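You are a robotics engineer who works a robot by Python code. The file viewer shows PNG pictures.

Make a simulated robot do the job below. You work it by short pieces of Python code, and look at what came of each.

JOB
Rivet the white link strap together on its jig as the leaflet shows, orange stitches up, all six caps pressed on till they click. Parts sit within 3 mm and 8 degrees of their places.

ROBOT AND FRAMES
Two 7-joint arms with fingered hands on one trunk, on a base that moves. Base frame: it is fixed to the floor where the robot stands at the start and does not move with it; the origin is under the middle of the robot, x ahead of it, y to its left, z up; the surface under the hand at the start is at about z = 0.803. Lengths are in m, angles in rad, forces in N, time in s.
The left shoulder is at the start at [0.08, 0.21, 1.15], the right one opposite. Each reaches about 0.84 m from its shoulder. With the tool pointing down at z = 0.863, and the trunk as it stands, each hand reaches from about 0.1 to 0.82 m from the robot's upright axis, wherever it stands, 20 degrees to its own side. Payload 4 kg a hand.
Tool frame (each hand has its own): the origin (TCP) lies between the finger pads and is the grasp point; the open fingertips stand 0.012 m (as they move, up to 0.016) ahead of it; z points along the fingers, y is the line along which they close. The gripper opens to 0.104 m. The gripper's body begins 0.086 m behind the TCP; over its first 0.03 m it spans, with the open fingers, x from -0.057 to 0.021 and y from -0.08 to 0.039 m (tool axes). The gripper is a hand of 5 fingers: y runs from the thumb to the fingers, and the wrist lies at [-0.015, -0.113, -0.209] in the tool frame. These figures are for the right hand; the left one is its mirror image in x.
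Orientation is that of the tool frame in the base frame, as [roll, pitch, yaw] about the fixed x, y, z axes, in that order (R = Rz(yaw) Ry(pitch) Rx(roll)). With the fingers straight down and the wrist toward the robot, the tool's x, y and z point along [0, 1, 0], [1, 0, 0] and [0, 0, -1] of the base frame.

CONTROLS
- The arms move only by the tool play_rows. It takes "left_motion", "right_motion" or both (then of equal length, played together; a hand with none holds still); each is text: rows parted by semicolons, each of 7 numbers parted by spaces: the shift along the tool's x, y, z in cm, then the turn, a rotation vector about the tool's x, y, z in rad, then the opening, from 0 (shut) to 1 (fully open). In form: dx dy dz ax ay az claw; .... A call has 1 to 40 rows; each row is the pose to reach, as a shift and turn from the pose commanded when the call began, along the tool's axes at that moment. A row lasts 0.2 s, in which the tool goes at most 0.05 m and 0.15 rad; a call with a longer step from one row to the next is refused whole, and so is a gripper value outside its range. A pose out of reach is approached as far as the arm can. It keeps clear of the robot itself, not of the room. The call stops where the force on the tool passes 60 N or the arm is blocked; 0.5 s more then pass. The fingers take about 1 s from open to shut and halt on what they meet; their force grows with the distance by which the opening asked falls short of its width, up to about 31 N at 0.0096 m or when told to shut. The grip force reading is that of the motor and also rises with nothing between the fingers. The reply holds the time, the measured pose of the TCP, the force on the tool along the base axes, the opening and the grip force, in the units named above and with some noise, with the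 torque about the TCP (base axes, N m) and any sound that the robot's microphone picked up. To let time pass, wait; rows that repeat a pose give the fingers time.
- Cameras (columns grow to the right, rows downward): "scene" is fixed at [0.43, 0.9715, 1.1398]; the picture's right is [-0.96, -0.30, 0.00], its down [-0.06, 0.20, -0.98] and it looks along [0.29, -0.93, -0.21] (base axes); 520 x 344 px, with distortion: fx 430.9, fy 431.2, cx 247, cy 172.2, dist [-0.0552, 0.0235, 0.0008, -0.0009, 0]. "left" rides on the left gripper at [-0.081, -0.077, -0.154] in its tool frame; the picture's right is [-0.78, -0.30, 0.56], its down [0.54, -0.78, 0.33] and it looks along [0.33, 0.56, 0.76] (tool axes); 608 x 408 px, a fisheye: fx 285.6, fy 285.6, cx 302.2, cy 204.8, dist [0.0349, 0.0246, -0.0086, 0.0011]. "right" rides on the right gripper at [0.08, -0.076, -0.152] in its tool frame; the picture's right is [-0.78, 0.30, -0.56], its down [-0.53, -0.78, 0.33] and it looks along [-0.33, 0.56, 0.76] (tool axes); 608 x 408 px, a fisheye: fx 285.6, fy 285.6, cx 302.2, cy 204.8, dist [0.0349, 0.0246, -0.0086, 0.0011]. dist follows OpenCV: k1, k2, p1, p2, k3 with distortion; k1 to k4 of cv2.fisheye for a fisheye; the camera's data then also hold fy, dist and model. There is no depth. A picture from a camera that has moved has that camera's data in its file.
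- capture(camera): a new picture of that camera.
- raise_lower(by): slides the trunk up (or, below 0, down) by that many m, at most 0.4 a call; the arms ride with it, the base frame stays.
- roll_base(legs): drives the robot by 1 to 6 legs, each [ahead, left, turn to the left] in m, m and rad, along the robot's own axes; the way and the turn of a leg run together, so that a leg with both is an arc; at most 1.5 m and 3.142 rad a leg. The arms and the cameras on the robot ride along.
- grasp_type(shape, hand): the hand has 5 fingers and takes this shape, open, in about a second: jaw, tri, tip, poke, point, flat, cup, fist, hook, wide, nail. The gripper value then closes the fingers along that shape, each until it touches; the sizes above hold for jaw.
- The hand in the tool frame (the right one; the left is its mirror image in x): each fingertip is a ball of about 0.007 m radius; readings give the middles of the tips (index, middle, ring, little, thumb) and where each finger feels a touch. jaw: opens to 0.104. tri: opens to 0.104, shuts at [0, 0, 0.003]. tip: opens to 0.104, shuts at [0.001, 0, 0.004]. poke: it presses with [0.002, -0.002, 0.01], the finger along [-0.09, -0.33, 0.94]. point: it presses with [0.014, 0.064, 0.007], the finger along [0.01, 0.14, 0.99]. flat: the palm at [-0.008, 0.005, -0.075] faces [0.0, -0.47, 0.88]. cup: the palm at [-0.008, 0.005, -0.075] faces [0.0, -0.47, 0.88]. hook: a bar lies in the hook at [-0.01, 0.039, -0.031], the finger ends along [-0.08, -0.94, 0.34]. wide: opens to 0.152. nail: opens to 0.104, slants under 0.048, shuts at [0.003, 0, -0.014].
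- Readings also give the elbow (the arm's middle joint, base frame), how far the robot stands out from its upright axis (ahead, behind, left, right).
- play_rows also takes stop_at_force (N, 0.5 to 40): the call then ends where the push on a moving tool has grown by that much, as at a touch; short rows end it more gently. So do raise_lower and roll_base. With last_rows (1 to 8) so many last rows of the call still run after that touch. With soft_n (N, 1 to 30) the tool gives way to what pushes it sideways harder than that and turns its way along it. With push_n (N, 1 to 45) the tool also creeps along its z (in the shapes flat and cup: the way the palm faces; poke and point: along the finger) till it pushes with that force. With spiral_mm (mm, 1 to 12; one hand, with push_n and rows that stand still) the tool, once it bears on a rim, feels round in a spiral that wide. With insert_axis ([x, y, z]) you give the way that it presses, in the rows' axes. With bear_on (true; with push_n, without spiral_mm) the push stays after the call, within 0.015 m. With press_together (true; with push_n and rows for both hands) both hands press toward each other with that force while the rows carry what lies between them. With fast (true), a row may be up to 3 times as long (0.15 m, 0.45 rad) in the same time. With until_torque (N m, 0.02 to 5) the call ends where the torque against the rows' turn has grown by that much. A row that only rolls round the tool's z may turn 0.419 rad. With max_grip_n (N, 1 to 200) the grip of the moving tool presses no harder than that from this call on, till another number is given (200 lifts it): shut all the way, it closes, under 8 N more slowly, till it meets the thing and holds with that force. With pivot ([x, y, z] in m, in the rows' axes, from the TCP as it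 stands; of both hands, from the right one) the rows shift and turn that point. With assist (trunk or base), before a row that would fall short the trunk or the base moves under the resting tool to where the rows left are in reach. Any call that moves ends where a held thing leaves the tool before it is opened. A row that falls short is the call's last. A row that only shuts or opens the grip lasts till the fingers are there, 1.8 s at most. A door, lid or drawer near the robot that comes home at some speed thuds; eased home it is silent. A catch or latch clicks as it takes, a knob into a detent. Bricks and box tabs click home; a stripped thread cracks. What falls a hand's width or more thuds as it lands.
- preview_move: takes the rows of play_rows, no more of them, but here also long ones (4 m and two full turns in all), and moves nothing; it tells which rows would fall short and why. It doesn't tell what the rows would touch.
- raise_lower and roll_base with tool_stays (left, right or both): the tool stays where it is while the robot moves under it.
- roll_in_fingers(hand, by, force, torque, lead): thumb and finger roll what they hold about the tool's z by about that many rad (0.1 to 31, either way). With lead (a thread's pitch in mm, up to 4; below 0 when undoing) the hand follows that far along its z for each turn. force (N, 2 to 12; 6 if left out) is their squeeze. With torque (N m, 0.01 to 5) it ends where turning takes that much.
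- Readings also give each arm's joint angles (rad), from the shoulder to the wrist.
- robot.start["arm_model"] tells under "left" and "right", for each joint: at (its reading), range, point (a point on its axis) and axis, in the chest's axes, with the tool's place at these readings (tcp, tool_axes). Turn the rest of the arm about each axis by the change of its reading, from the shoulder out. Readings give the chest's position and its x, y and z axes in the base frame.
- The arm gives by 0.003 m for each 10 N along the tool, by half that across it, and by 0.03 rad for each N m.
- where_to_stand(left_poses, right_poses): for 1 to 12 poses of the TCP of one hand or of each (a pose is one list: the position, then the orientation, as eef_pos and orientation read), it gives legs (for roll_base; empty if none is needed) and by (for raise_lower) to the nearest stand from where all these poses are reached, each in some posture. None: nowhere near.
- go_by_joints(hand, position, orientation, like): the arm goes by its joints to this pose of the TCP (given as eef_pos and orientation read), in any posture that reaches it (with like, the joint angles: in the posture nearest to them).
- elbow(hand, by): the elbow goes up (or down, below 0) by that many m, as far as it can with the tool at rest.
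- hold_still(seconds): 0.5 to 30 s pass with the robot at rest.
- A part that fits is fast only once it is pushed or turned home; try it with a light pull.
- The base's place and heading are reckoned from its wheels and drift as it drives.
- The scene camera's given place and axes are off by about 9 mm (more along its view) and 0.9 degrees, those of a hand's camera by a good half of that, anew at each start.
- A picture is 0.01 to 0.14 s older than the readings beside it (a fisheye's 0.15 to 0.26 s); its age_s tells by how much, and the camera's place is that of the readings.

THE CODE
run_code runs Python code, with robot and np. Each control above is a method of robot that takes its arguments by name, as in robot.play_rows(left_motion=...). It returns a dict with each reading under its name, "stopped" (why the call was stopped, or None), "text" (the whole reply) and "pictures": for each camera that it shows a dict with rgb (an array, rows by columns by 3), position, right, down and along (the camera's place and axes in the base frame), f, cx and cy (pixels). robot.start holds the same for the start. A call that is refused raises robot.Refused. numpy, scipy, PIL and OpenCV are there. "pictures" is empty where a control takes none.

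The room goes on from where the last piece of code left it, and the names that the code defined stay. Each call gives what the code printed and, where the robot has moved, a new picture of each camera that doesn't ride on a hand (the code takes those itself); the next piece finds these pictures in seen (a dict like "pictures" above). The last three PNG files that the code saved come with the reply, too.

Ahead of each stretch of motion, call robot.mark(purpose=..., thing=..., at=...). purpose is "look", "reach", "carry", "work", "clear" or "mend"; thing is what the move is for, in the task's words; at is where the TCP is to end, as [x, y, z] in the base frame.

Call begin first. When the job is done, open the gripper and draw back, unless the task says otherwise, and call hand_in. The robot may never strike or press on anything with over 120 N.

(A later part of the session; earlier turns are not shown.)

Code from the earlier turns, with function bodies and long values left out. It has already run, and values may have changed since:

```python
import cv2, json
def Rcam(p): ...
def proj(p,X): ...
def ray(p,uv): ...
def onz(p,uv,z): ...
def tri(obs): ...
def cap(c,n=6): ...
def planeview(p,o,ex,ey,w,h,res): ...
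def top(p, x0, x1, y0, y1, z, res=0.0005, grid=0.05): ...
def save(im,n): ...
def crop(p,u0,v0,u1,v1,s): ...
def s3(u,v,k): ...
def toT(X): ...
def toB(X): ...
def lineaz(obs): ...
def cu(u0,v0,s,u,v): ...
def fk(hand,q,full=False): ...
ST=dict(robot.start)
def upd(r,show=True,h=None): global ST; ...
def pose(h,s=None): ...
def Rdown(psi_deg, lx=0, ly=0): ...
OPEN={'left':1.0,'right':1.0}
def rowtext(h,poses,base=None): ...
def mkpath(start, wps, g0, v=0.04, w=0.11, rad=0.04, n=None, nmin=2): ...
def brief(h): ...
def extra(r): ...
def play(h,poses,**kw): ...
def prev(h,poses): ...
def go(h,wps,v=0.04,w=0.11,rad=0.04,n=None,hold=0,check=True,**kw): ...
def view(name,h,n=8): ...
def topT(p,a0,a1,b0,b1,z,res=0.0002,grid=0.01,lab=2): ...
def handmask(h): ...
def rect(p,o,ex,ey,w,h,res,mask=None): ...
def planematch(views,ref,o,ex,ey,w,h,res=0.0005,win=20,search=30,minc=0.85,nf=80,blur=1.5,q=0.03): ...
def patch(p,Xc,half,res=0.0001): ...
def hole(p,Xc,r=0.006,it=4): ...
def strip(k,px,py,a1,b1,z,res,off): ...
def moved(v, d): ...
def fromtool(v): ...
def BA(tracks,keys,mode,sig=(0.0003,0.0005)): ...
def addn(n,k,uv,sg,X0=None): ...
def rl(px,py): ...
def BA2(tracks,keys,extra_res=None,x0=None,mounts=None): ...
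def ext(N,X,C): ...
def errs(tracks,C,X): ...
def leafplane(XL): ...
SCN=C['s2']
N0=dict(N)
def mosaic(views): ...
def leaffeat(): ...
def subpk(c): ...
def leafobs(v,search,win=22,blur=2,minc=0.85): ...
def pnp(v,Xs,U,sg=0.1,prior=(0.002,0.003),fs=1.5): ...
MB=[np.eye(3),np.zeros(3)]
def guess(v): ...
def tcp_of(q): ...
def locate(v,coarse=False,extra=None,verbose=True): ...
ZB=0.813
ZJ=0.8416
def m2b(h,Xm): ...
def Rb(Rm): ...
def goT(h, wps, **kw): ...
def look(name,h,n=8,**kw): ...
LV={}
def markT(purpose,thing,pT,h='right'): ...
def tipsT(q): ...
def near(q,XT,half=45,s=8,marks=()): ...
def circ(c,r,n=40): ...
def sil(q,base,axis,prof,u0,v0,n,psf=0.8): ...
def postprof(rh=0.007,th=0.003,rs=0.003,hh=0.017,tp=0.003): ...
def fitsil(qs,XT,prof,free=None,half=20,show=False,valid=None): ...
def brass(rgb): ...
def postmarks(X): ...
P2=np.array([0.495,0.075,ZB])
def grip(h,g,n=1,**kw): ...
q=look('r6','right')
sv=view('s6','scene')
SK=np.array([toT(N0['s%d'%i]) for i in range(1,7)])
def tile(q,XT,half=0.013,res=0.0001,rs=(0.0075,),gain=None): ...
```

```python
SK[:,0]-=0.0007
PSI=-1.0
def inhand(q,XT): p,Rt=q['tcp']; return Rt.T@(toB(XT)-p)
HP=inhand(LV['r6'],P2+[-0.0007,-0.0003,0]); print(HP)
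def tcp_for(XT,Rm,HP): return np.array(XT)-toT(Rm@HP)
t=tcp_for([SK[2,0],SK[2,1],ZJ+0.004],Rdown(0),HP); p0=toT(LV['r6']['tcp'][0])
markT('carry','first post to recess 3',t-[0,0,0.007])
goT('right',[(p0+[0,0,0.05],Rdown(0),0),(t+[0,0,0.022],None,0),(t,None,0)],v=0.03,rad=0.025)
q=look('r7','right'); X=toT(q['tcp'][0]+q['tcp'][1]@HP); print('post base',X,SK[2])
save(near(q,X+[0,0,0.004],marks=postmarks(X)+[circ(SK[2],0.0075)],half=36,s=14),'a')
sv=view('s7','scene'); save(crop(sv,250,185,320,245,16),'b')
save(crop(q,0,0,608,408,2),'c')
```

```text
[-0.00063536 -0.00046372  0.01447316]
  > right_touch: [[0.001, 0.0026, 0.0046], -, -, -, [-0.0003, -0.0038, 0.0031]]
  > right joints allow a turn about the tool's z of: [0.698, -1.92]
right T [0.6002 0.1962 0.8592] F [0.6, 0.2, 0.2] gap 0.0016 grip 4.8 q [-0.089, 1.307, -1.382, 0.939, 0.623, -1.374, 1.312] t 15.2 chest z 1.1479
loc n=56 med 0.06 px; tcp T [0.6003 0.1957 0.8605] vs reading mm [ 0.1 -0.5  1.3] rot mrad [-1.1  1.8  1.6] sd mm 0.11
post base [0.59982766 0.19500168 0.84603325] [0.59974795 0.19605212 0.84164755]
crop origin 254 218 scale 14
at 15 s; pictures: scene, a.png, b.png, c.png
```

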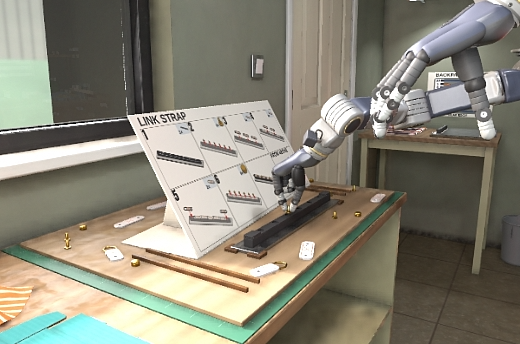

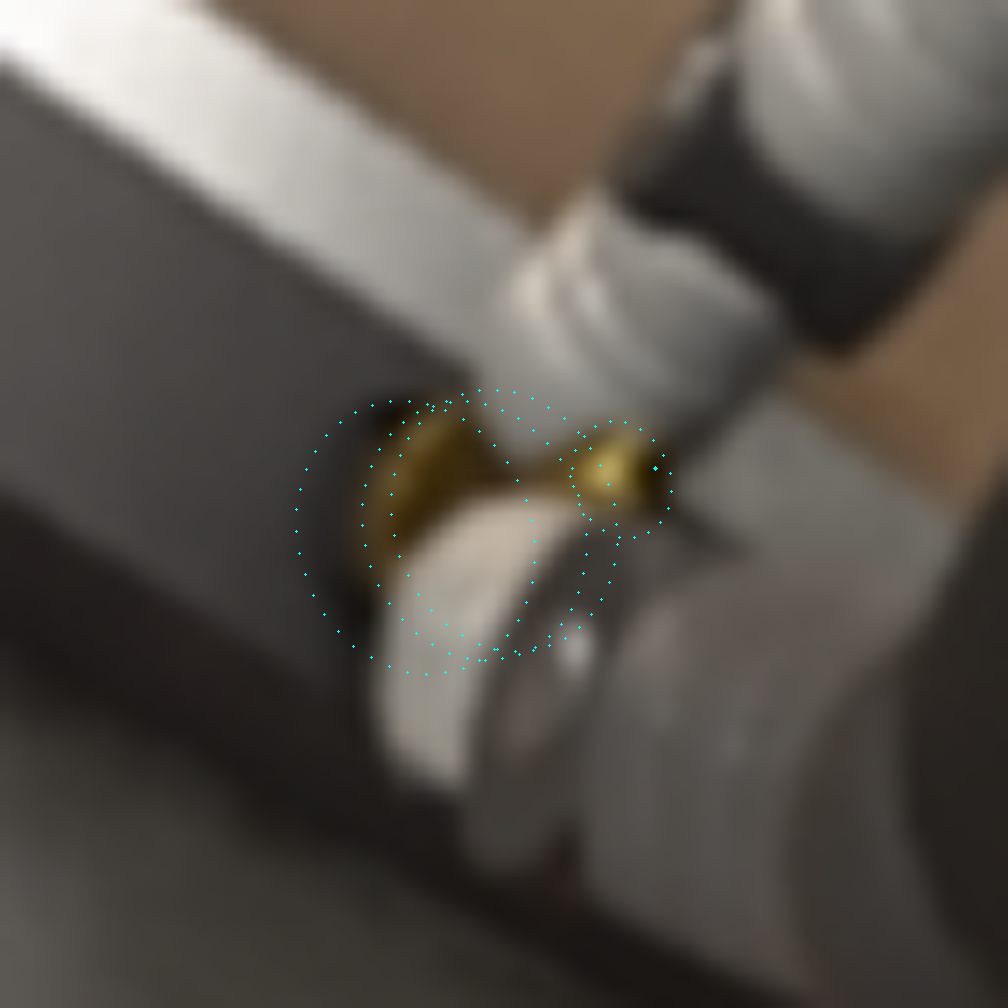

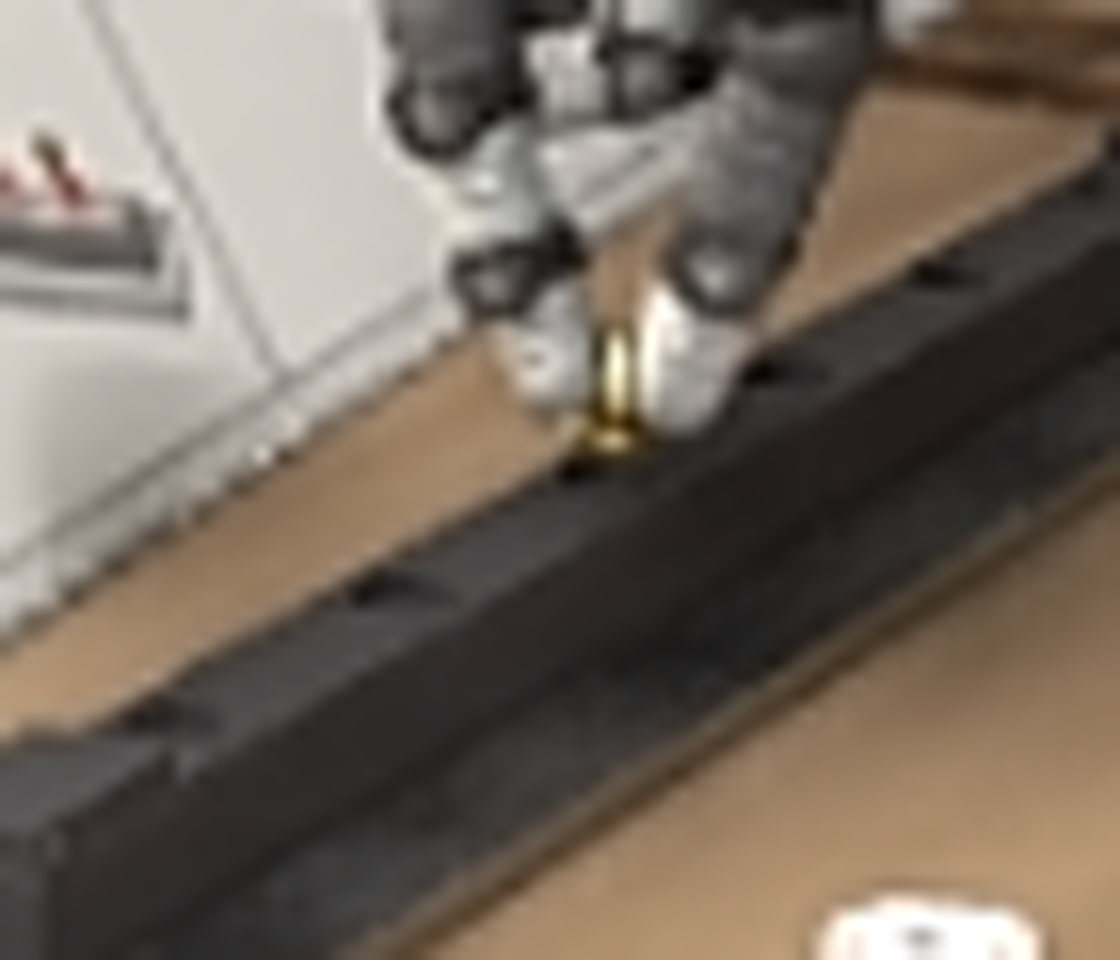

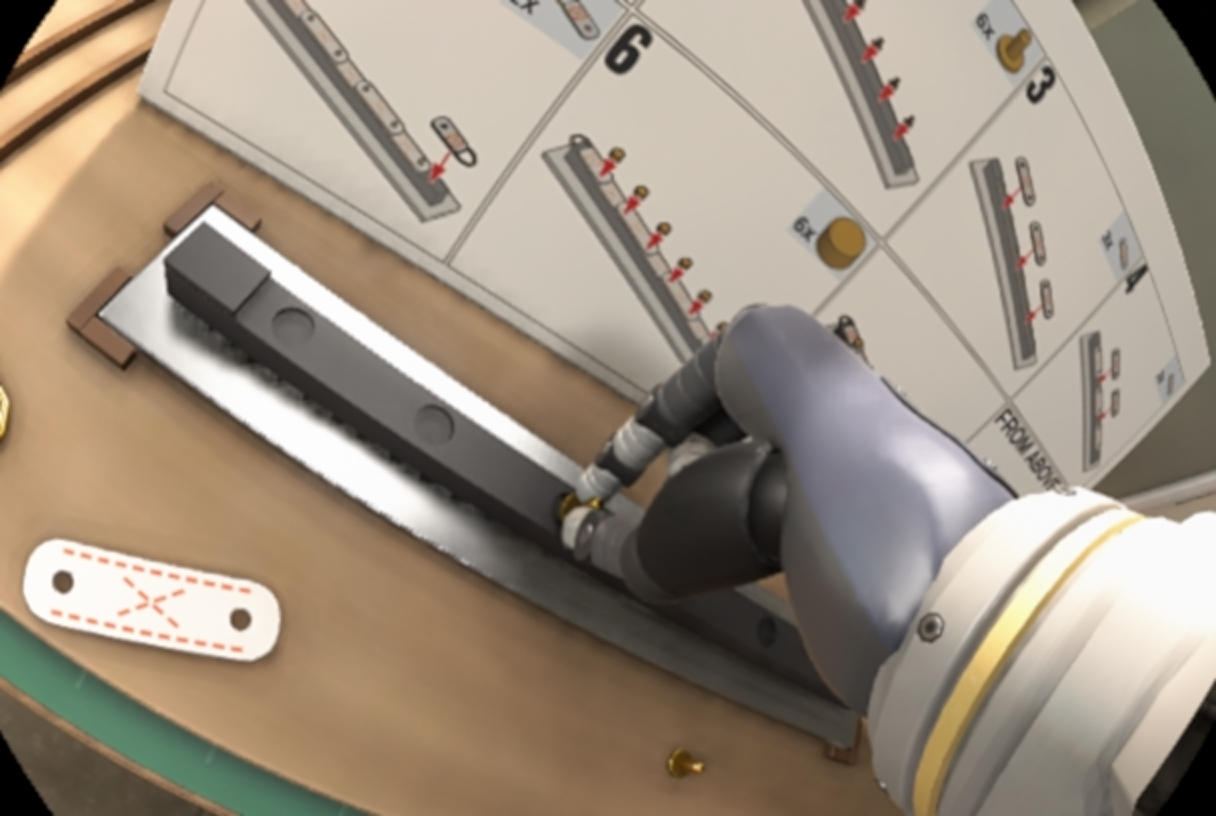

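```python
q=LV['r7']
save(np.hstack([tile(q,SK[i],half=0.013,res=0.00006,gain=60) for i in [0,1,2]]),'a')
save(topT(q,0.575,0.625,0.17,0.39,ZJ,0.00015),'b')
```

```text
at 15 s; pictures: a.png, b.png
```

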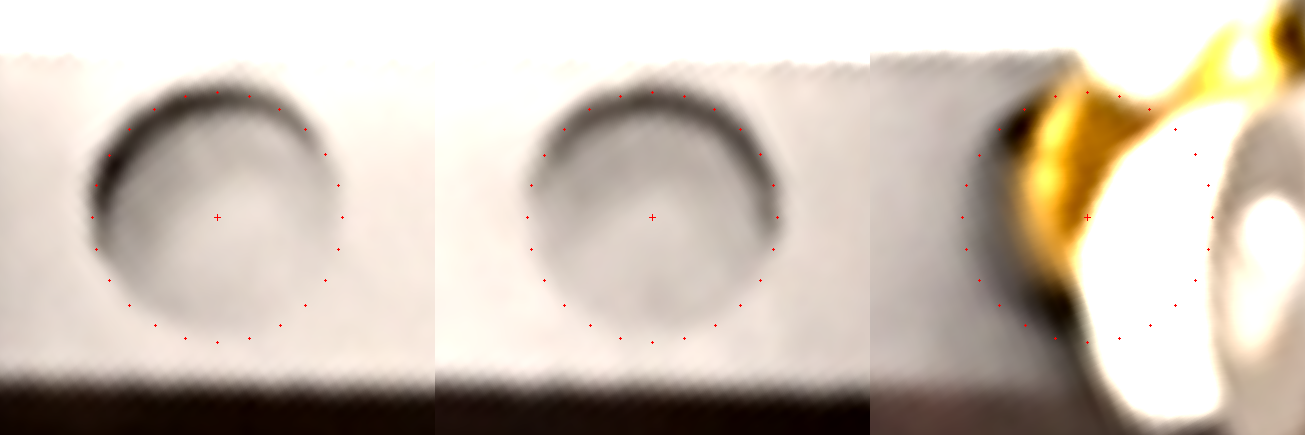

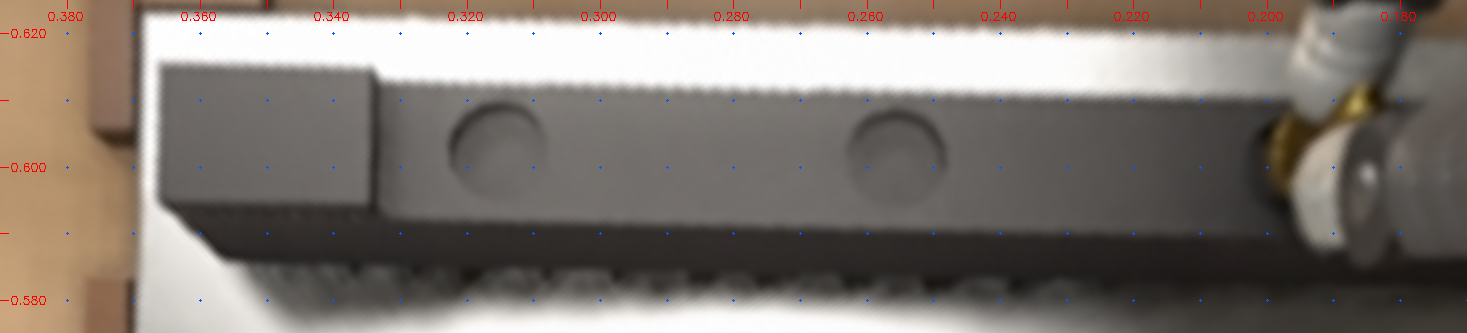

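```python
SK[:,0]+=0.0006
def rel(h,steps,g=None,**kw):
    # steps: shifts in table axes of the map, from the pose now commanded
    p0,R0=pose(h); g=OPEN[h] if g is None else g
    ps=[(p0+MB[0].T@toB(np.array(s[:3],float)),R0,(s[3] if len(s)>3 else g)) for s in steps]
    return play(h,ps,**kw)
d=SK[2]-X; print(d)
rel('right',[(d[0],d[1],-0.0015),(d[0],d[1],-0.003),(d[0],d[1],-0.0045),(d[0],d[1],-0.006),(d[0],d[1],-0.007),(d[0],d[1],-0.008)],stop_at_force=2.5)
q=look('r8','right'); X=toT(q['tcp'][0]+q['tcp'][1]@HP); print('post base',X,SK[2])
save(near(q,X+[0,0,0.004],marks=postmarks(X)+[circ(SK[2],0.0075)],half=36,s=14),'a')
sv=view('s8','scene'); save(crop(sv,250,185,320,245,16),'b')
```

```text
[ 0.0005203   0.00105043 -0.0043857 ]
  > right_touch: [[0.0005, 0.0027, 0.0044], -, -, -, [0.0001, -0.0041, 0.0028]]
  > right joints allow a turn about the tool's z of: [0.698, -1.92]
right T [0.6002 0.1986 0.8532] F [0.4, -0.8, 1.9] gap 0.0016 grip 4.7 q [-0.098, 1.297, -1.384, 0.929, 0.614, -1.361, 1.318] t 16.6 chest z 1.148
loc n=56 med 0.08 px; tcp T [0.5996 0.1972 0.8541] vs reading mm [-0.5 -1.4  0.9] rot mrad [0.3 0.6 2.1] sd mm 0.11
post base [0.59916303 0.19650495 0.83965666] [0.60034795 0.19605212 0.84164755]
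crop origin 254 218 scale 14
at 17 s; pictures: scene, a.png, b.png
```

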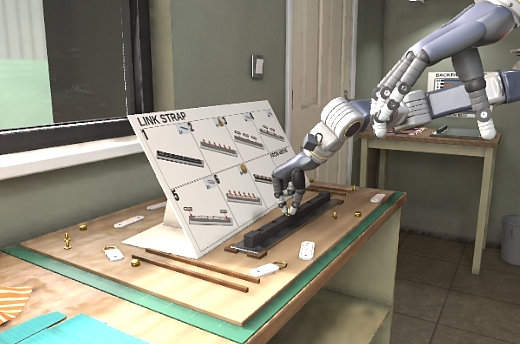

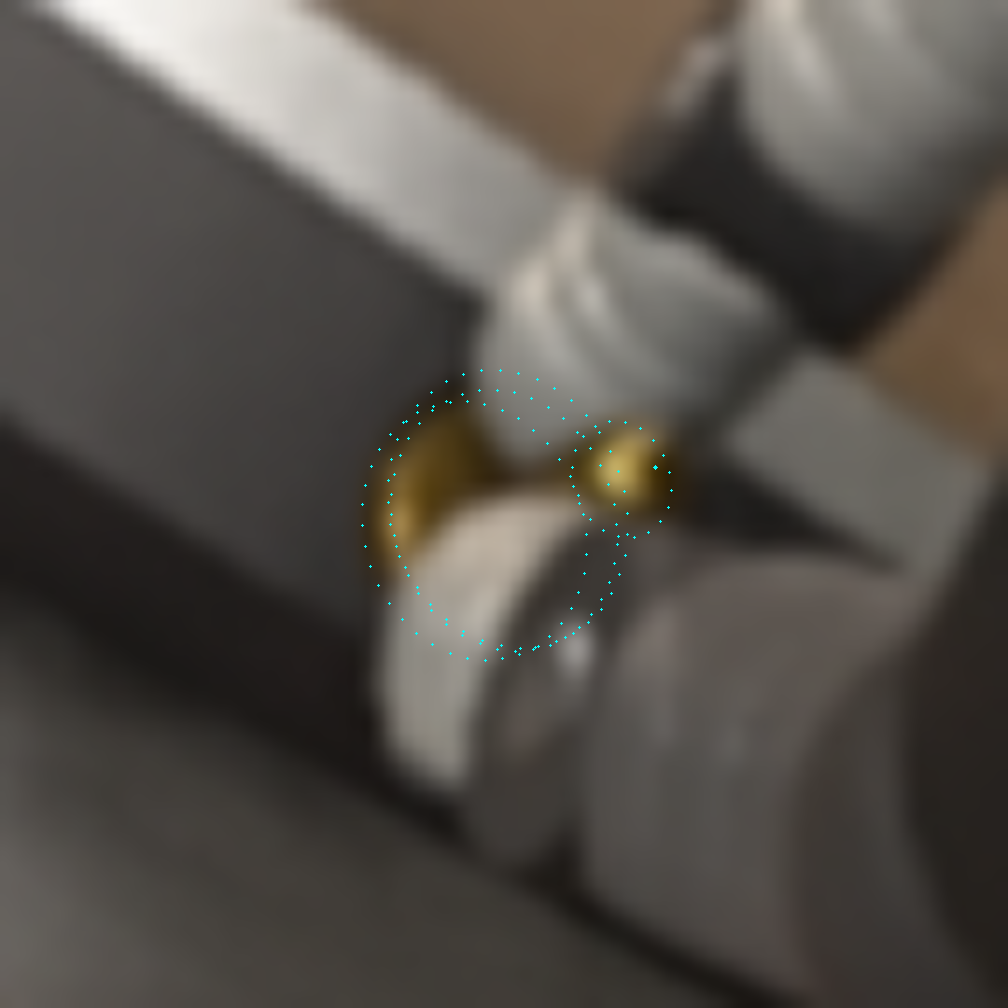

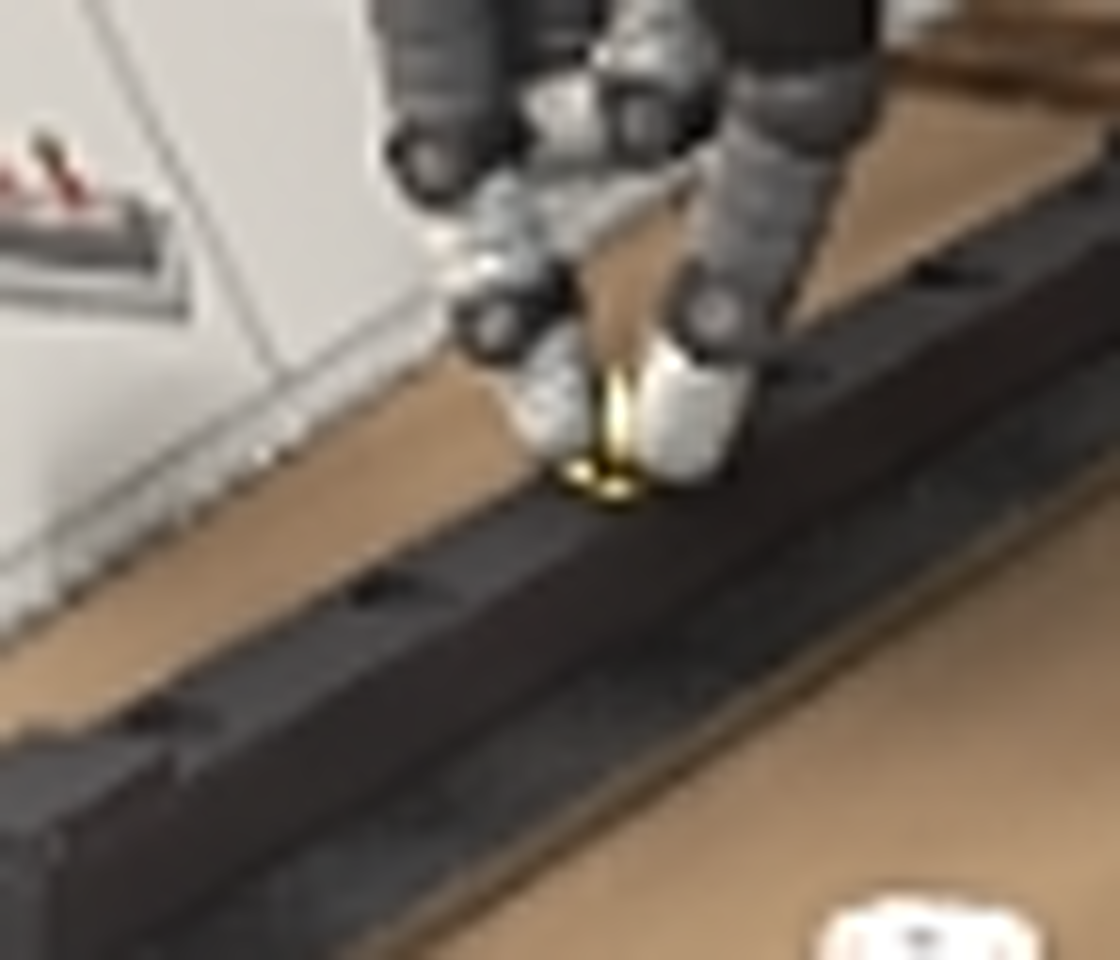

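```python
rel('right',[(0.0008,-0.0003,0),(0.0015,-0.0005,0),(0.0015,-0.0005,-0.0003),(0.0015,-0.0005,-0.0003),(0.0015,-0.0005,-0.0003)])
q=look('r9','right'); X=toT(q['tcp'][0]+q['tcp'][1]@HP); print('post base',X,SK[2])
save(near(q,X+[0,0,0.004],marks=postmarks(X)+[circ(SK[2],0.0075)],half=36,s=14),'a')
sv=view('s9','scene'); save(crop(sv,250,185,320,245,16),'b')
```

```text
> left_mean force: [-0.12, 0.0, 0.16]
  > right_mean force: [-0.7, -0.08, 2.03]
  > right_touch: [[0.0012, 0.0018, 0.0048], -, -, -, [-0.0002, -0.0047, 0.0053]]
  > right joints allow a turn about the tool's z of: [0.698, -1.92]
right T [0.6017 0.1974 0.8525] F [-0.6, 0.1, 3.0] gap 0.0016 grip 4.9 q [-0.096, 1.295, -1.382, 0.923, 0.614, -1.358, 1.314] t 17.7 chest z 1.1479
loc n=56 med 0.07 px; tcp T [0.601  0.1969 0.8535] vs reading mm [-0.7 -0.5  1. ] rot mrad [0.3 1.2 1.6] sd mm 0.11
post base [0.60050927 0.1961679  0.83898018] [0.60034795 0.19605212 0.84164755]
crop origin 254 218 scale 14
at 18 s; pictures: scene, a.png, b.png
```

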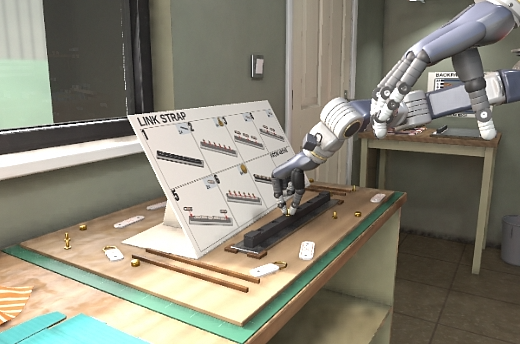

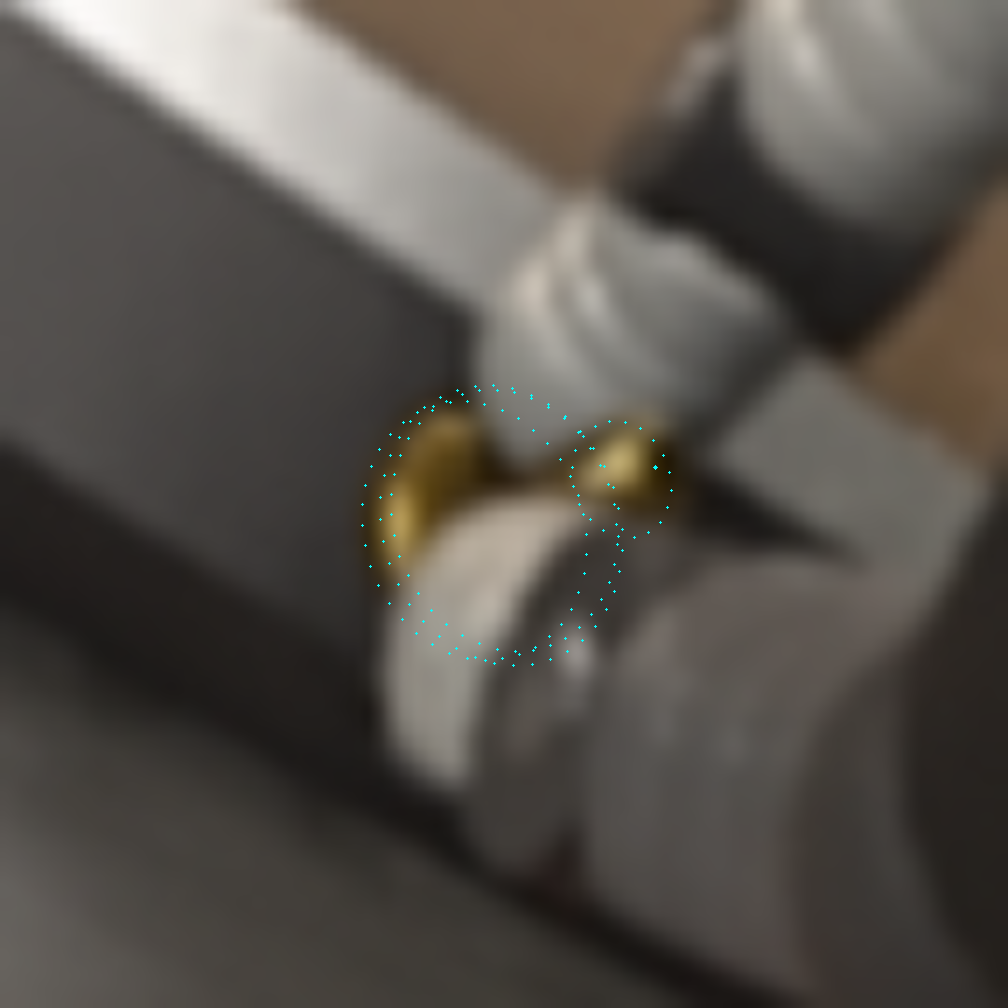

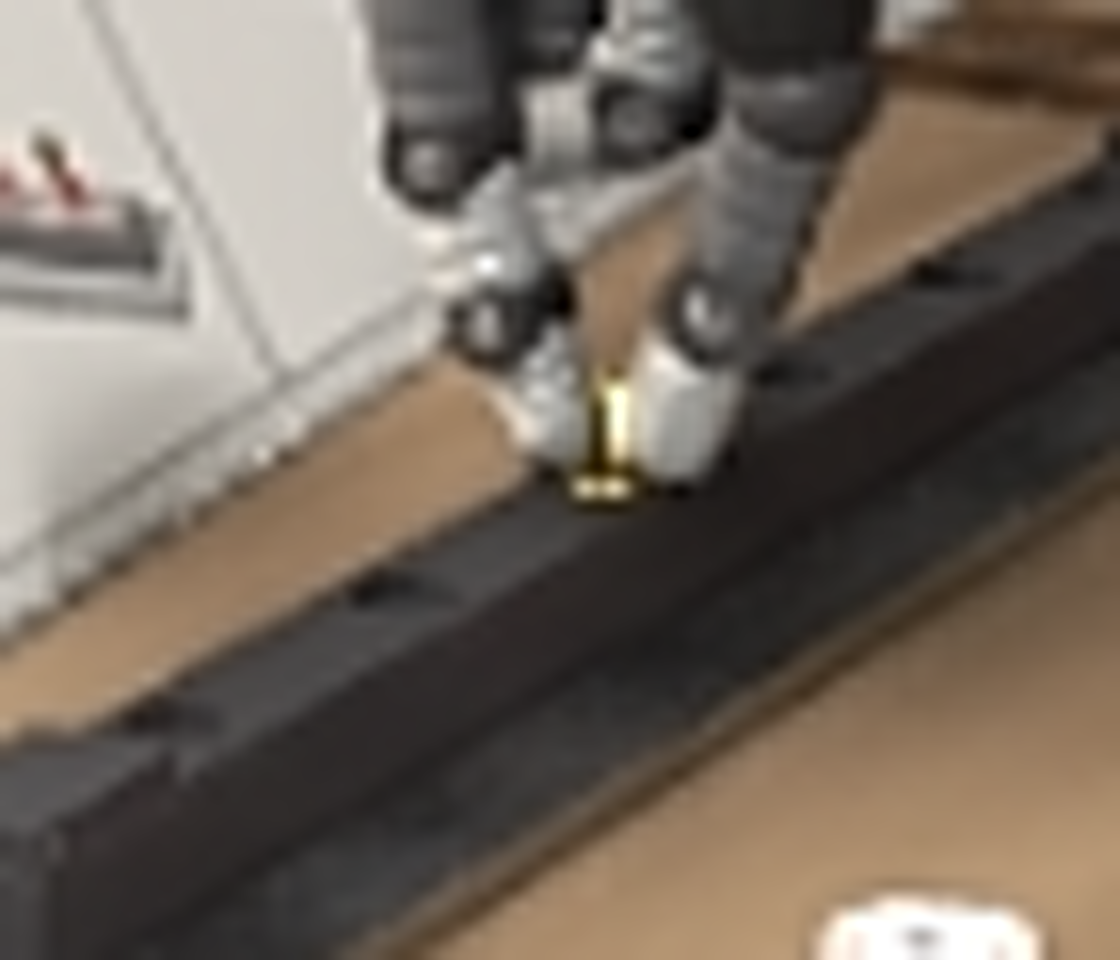

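```python
P1=np.array([0.5293,0.0858,ZB]); p0=toT(LV['r9']['tcp'][0])
markT('clear','first post',p0+[0,0,0.03]); r=grip('right',0.17)
markT('reach','second post',[P1[0],P1[1],0.8283])
goT('right',[(p0+[0,0,0.035],Rdown(0),0.17),([P1[0]+0.003,P1[1]+0.005,0.88],None,0.17),([P1[0],P1[1],0.852],None,0.17)],v=0.03,rad=0.018)
q=look('r10','right'); print(tipsT(q))
P1=fitsil(q,P1,postprof()); print(P1)
save(near(q,P1,marks=postmarks(P1)+[tipsT(q)],half=36,s=12),'a')
save(near(q,SK[2],marks=postmarks(SK[2]-[0,0,0.003]),half=24,s=18),'b')
sv=view('s10','scene'); save(crop(sv,250,185,380,245,10),'c')
```

```text
> left_mean force: [-0.14, -0.03, 0.11]
  > right_mean force: [-0.09, -0.08, 0.91]
  > right joints allow a turn about the tool's z of: [0.698, -1.92]
right T [0.6022 0.1963 0.8521] F [-0.4, -0.3, 0.9] gap 0.0174 grip 0.0 q [-0.096, 1.293, -1.384, 0.923, 0.613, -1.356, 1.314] t 19.2 chest z 1.1479
[[0.0012, 0.0155, 0.0033], [-0.0001, -0.0174, 0.0033]]
  > right joints allow a turn about the tool's z of: [2.094, -3.316]
right T [0.529  0.0863 0.8487] F [0.0, -0.4, 0.1] gap 0.0174 grip 0.0 q [0.333, 1.166, -1.503, 1.587, 0.52, -1.557, 1.45] t 21.5 chest z 1.1505
loc n=58 med 0.05 px; tcp T [0.5295 0.0864 0.8513] vs reading mm [0.5 0.1 2.6] rot mrad [-1.   0.6 -0.6] sd mm 0.18
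[[0.54499805 0.08758218 0.84805624]
 [0.51209746 0.08630154 0.84795136]]
[0.52969822 0.08609544 0.813     ]
crop origin 236 224 scale 12
crop origin 186 80 scale 18
at 22 s; pictures: scene, a.png, b.png, c.png
```

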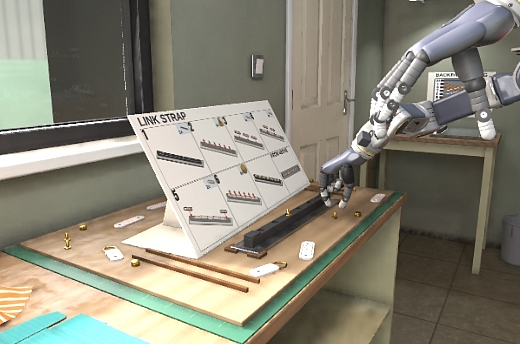

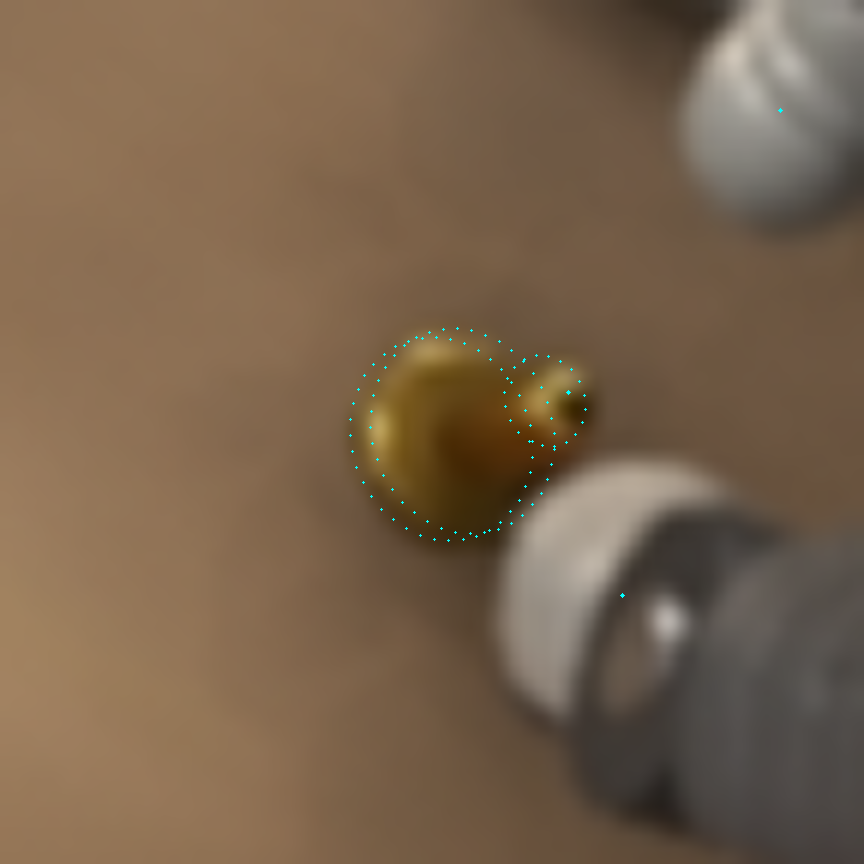

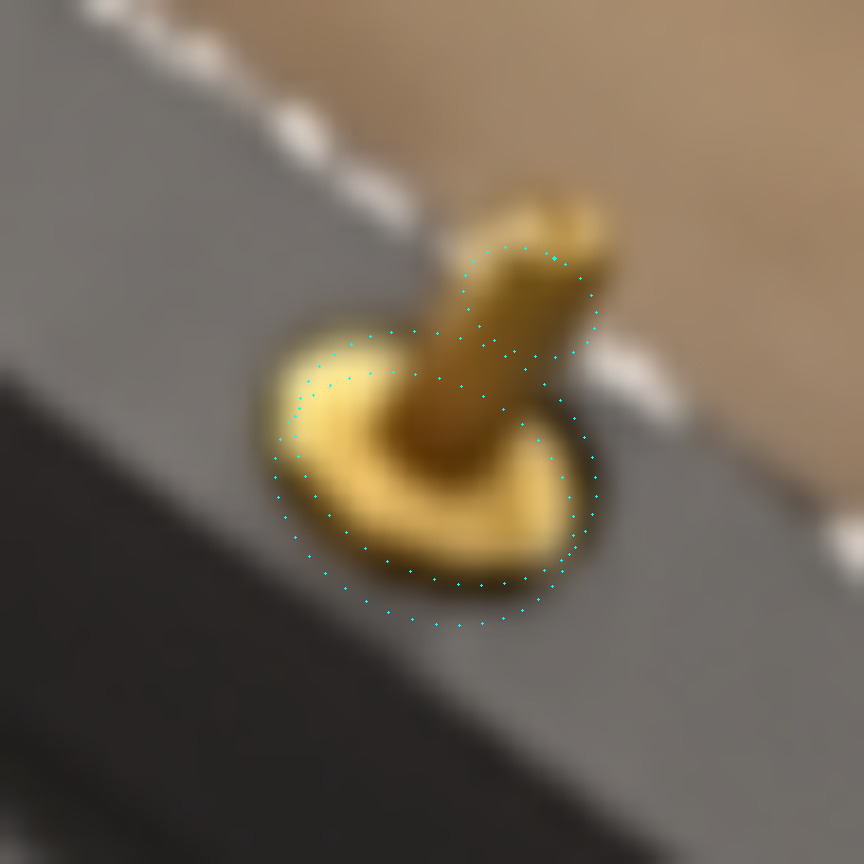

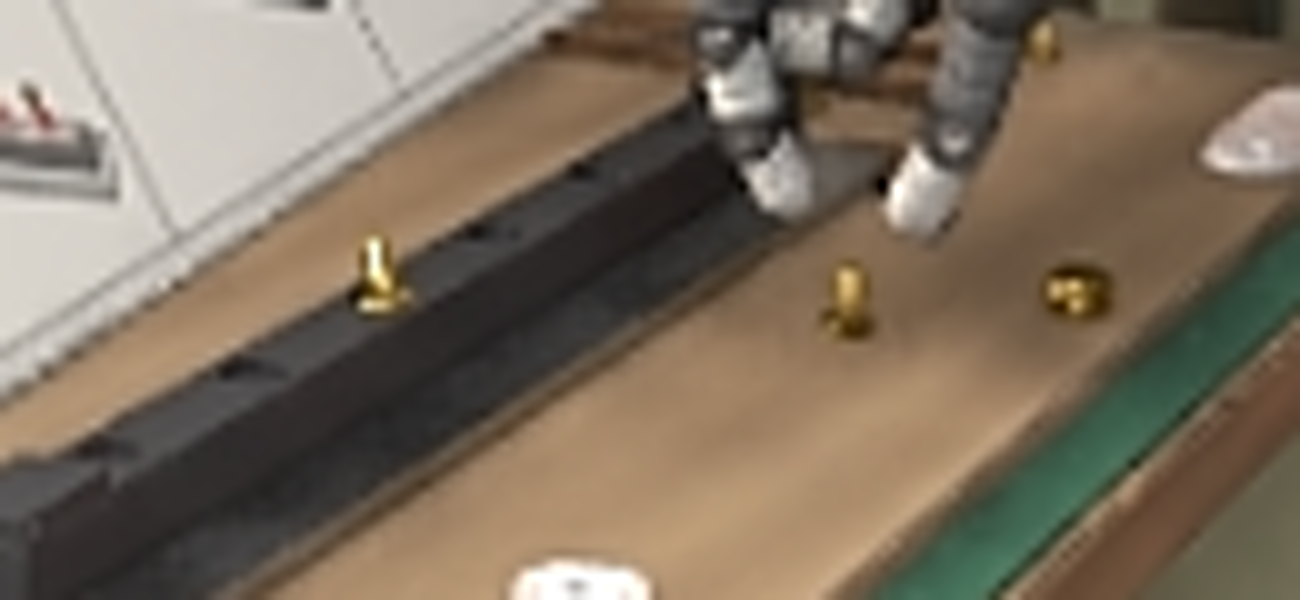

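```python
def scn(name,n=16):
    v=view(name,'scene',n); s=dict(SCN); s['rgb']=v['rgb']; s['rgbf']=v['rgbf']; s['hand']='scene'; return s
ss=scn('s10',24); ql=look('l10','left',16)
mk=postmarks(SK[2]-[0,0,0.003])
save(np.hstack([near(ss,SK[2]+[0,0,0.004],marks=mk,half=10,s=36),near(ql,SK[2]+[0,0,0.004],marks=mk,half=10,s=36)]),'a')
mk=postmarks(P1)
save(np.hstack([near(ss,P1+[0,0,0.007],marks=mk,half=10,s=36),near(ql,P1+[0,0,0.007],marks=mk,half=10,s=36)]),'b')
```

```text
loc n=20 med 0.07 px; tcp T [0.2653 0.5075 1.0837] vs reading mm [ 0.4  0.4 -0. ] rot mrad [ 0.4  0.1 -0.3] sd mm 1.47
crop origin 277 202 scale 36
crop origin 493 34 scale 36
crop origin 324 205 scale 36
crop origin 566 48 scale 36
at 22 s; pictures: a.png, b.png
```

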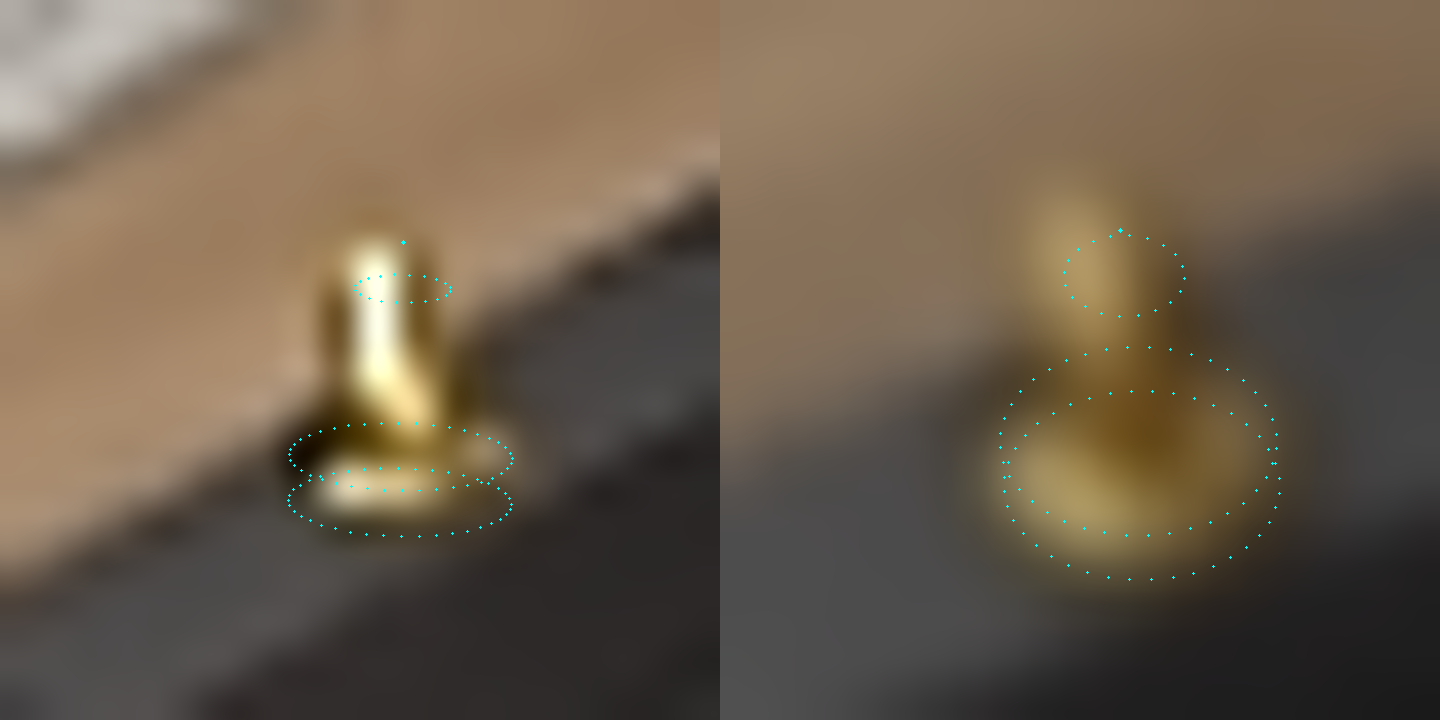

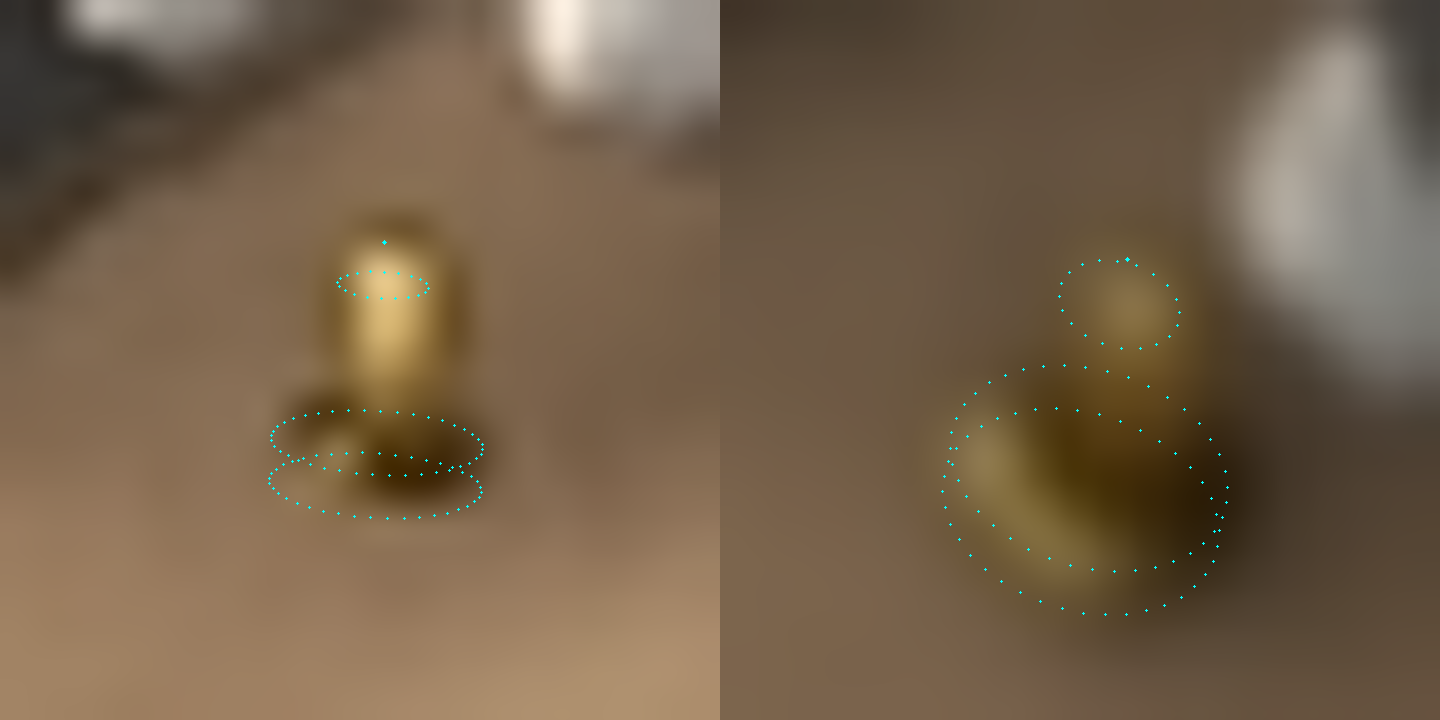

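```python
P1=np.array([0.5295,0.0858,ZB])
PINCH={'right':np.array([0.0003,-0.0007,0.0]),'left':np.array([-0.0003,-0.0007,0.0])}
t=tcp_for([P1[0],P1[1],0.8288],Rdown(0),PINCH['right'])
goT('right',[(t,Rdown(0),0.17)],v=0.012)
q=look('r11','right'); print(tipsT(q),t)
save(near(q,P1+[0,0,0.007],marks=postmarks(P1)+[tipsT(q)],half=30,s=12),'a')
```

```text
> right joints allow a turn about the tool's z of: [2.094, -3.142]
right T [0.53   0.0863 0.8263] F [0.8, -0.5, 0.2] gap 0.0174 grip 0.1 q [0.332, 1.126, -1.527, 1.55, 0.487, -1.517, 1.45] t 22.9 chest z 1.1505
loc n=63 med 0.06 px; tcp T [0.5308 0.0854 0.8287] vs reading mm [ 0.8 -0.9  2.4] rot mrad [-2.6  0.4  0.5] sd mm 0.19
[[0.5463282  0.08655251 0.825329  ]
 [0.51342697 0.08529988 0.82552945]] [0.5302 0.0855 0.8288]
crop origin 260 224 scale 12
at 23 s; pictures: scene, a.png
```

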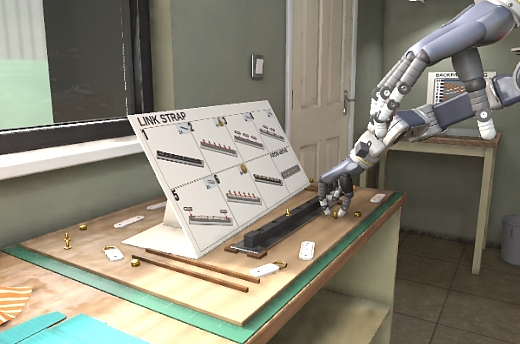

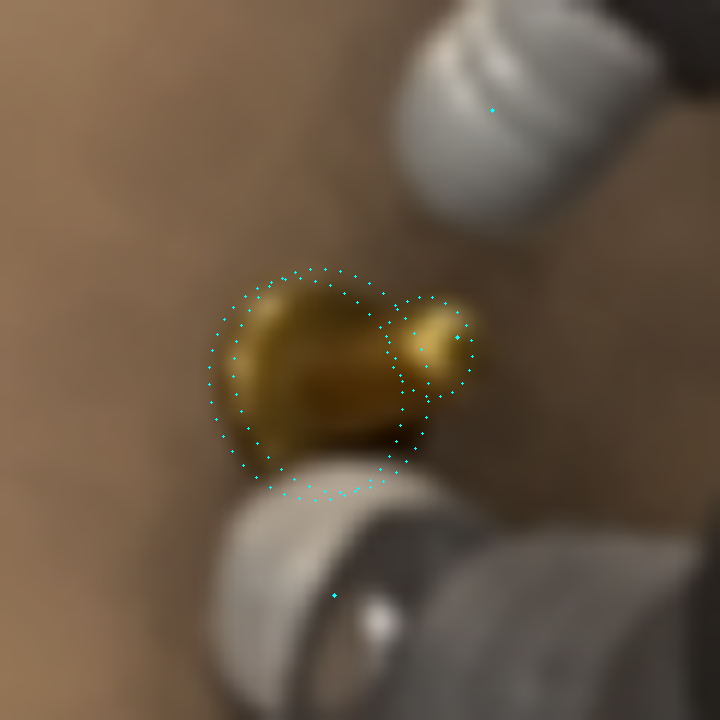

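```python
r=grip('right',0,max_grip_n=5)
q=look('r12','right'); print(tipsT(q))
save(np.hstack([near(LV[k],P1+[0,0,0.007],marks=postmarks(P1),half=22,s=16) for k in ['r11','r12']]),'a')
ss=scn('s12'); save(near(ss,P1+[0,0,0.007],marks=postmarks(P1),half=14,s=30),'b')
```

```text
> left_mean force: [-0.08, -0.1, -0.01]
  > right_mean force: [-0.02, -0.03, 0.28]
  > right_touch: [[0.0009, 0.0032, 0.0036], -, -, -, [0.0002, -0.003, 0.0023]]
  > right joints allow a turn about the tool's z of: [2.094, -3.142]
right T [0.5301 0.0864 0.8264] F [0.8, -0.2, 0.4] gap 0.0025 grip 5.0 q [0.332, 1.126, -1.527, 1.55, 0.487, -1.517, 1.45] t 24.2 chest z 1.1505
[[0.0005, 0.0079, 0.0037], [0.0002, -0.0089, 0.0028]]
loc n=63 med 0.06 px; tcp T [0.5308 0.086  0.8289] vs reading mm [ 0.7 -0.4  2.5] rot mrad [-2.  -0.7  0.9] sd mm 0.19
[[0.53871366 0.08649    0.82516087]
 [0.52191799 0.08620897 0.82614406]]
crop origin 268 232 scale 16
crop origin 268 232 scale 16
crop origin 320 201 scale 30
at 24 s; pictures: scene, a.png, b.png
```

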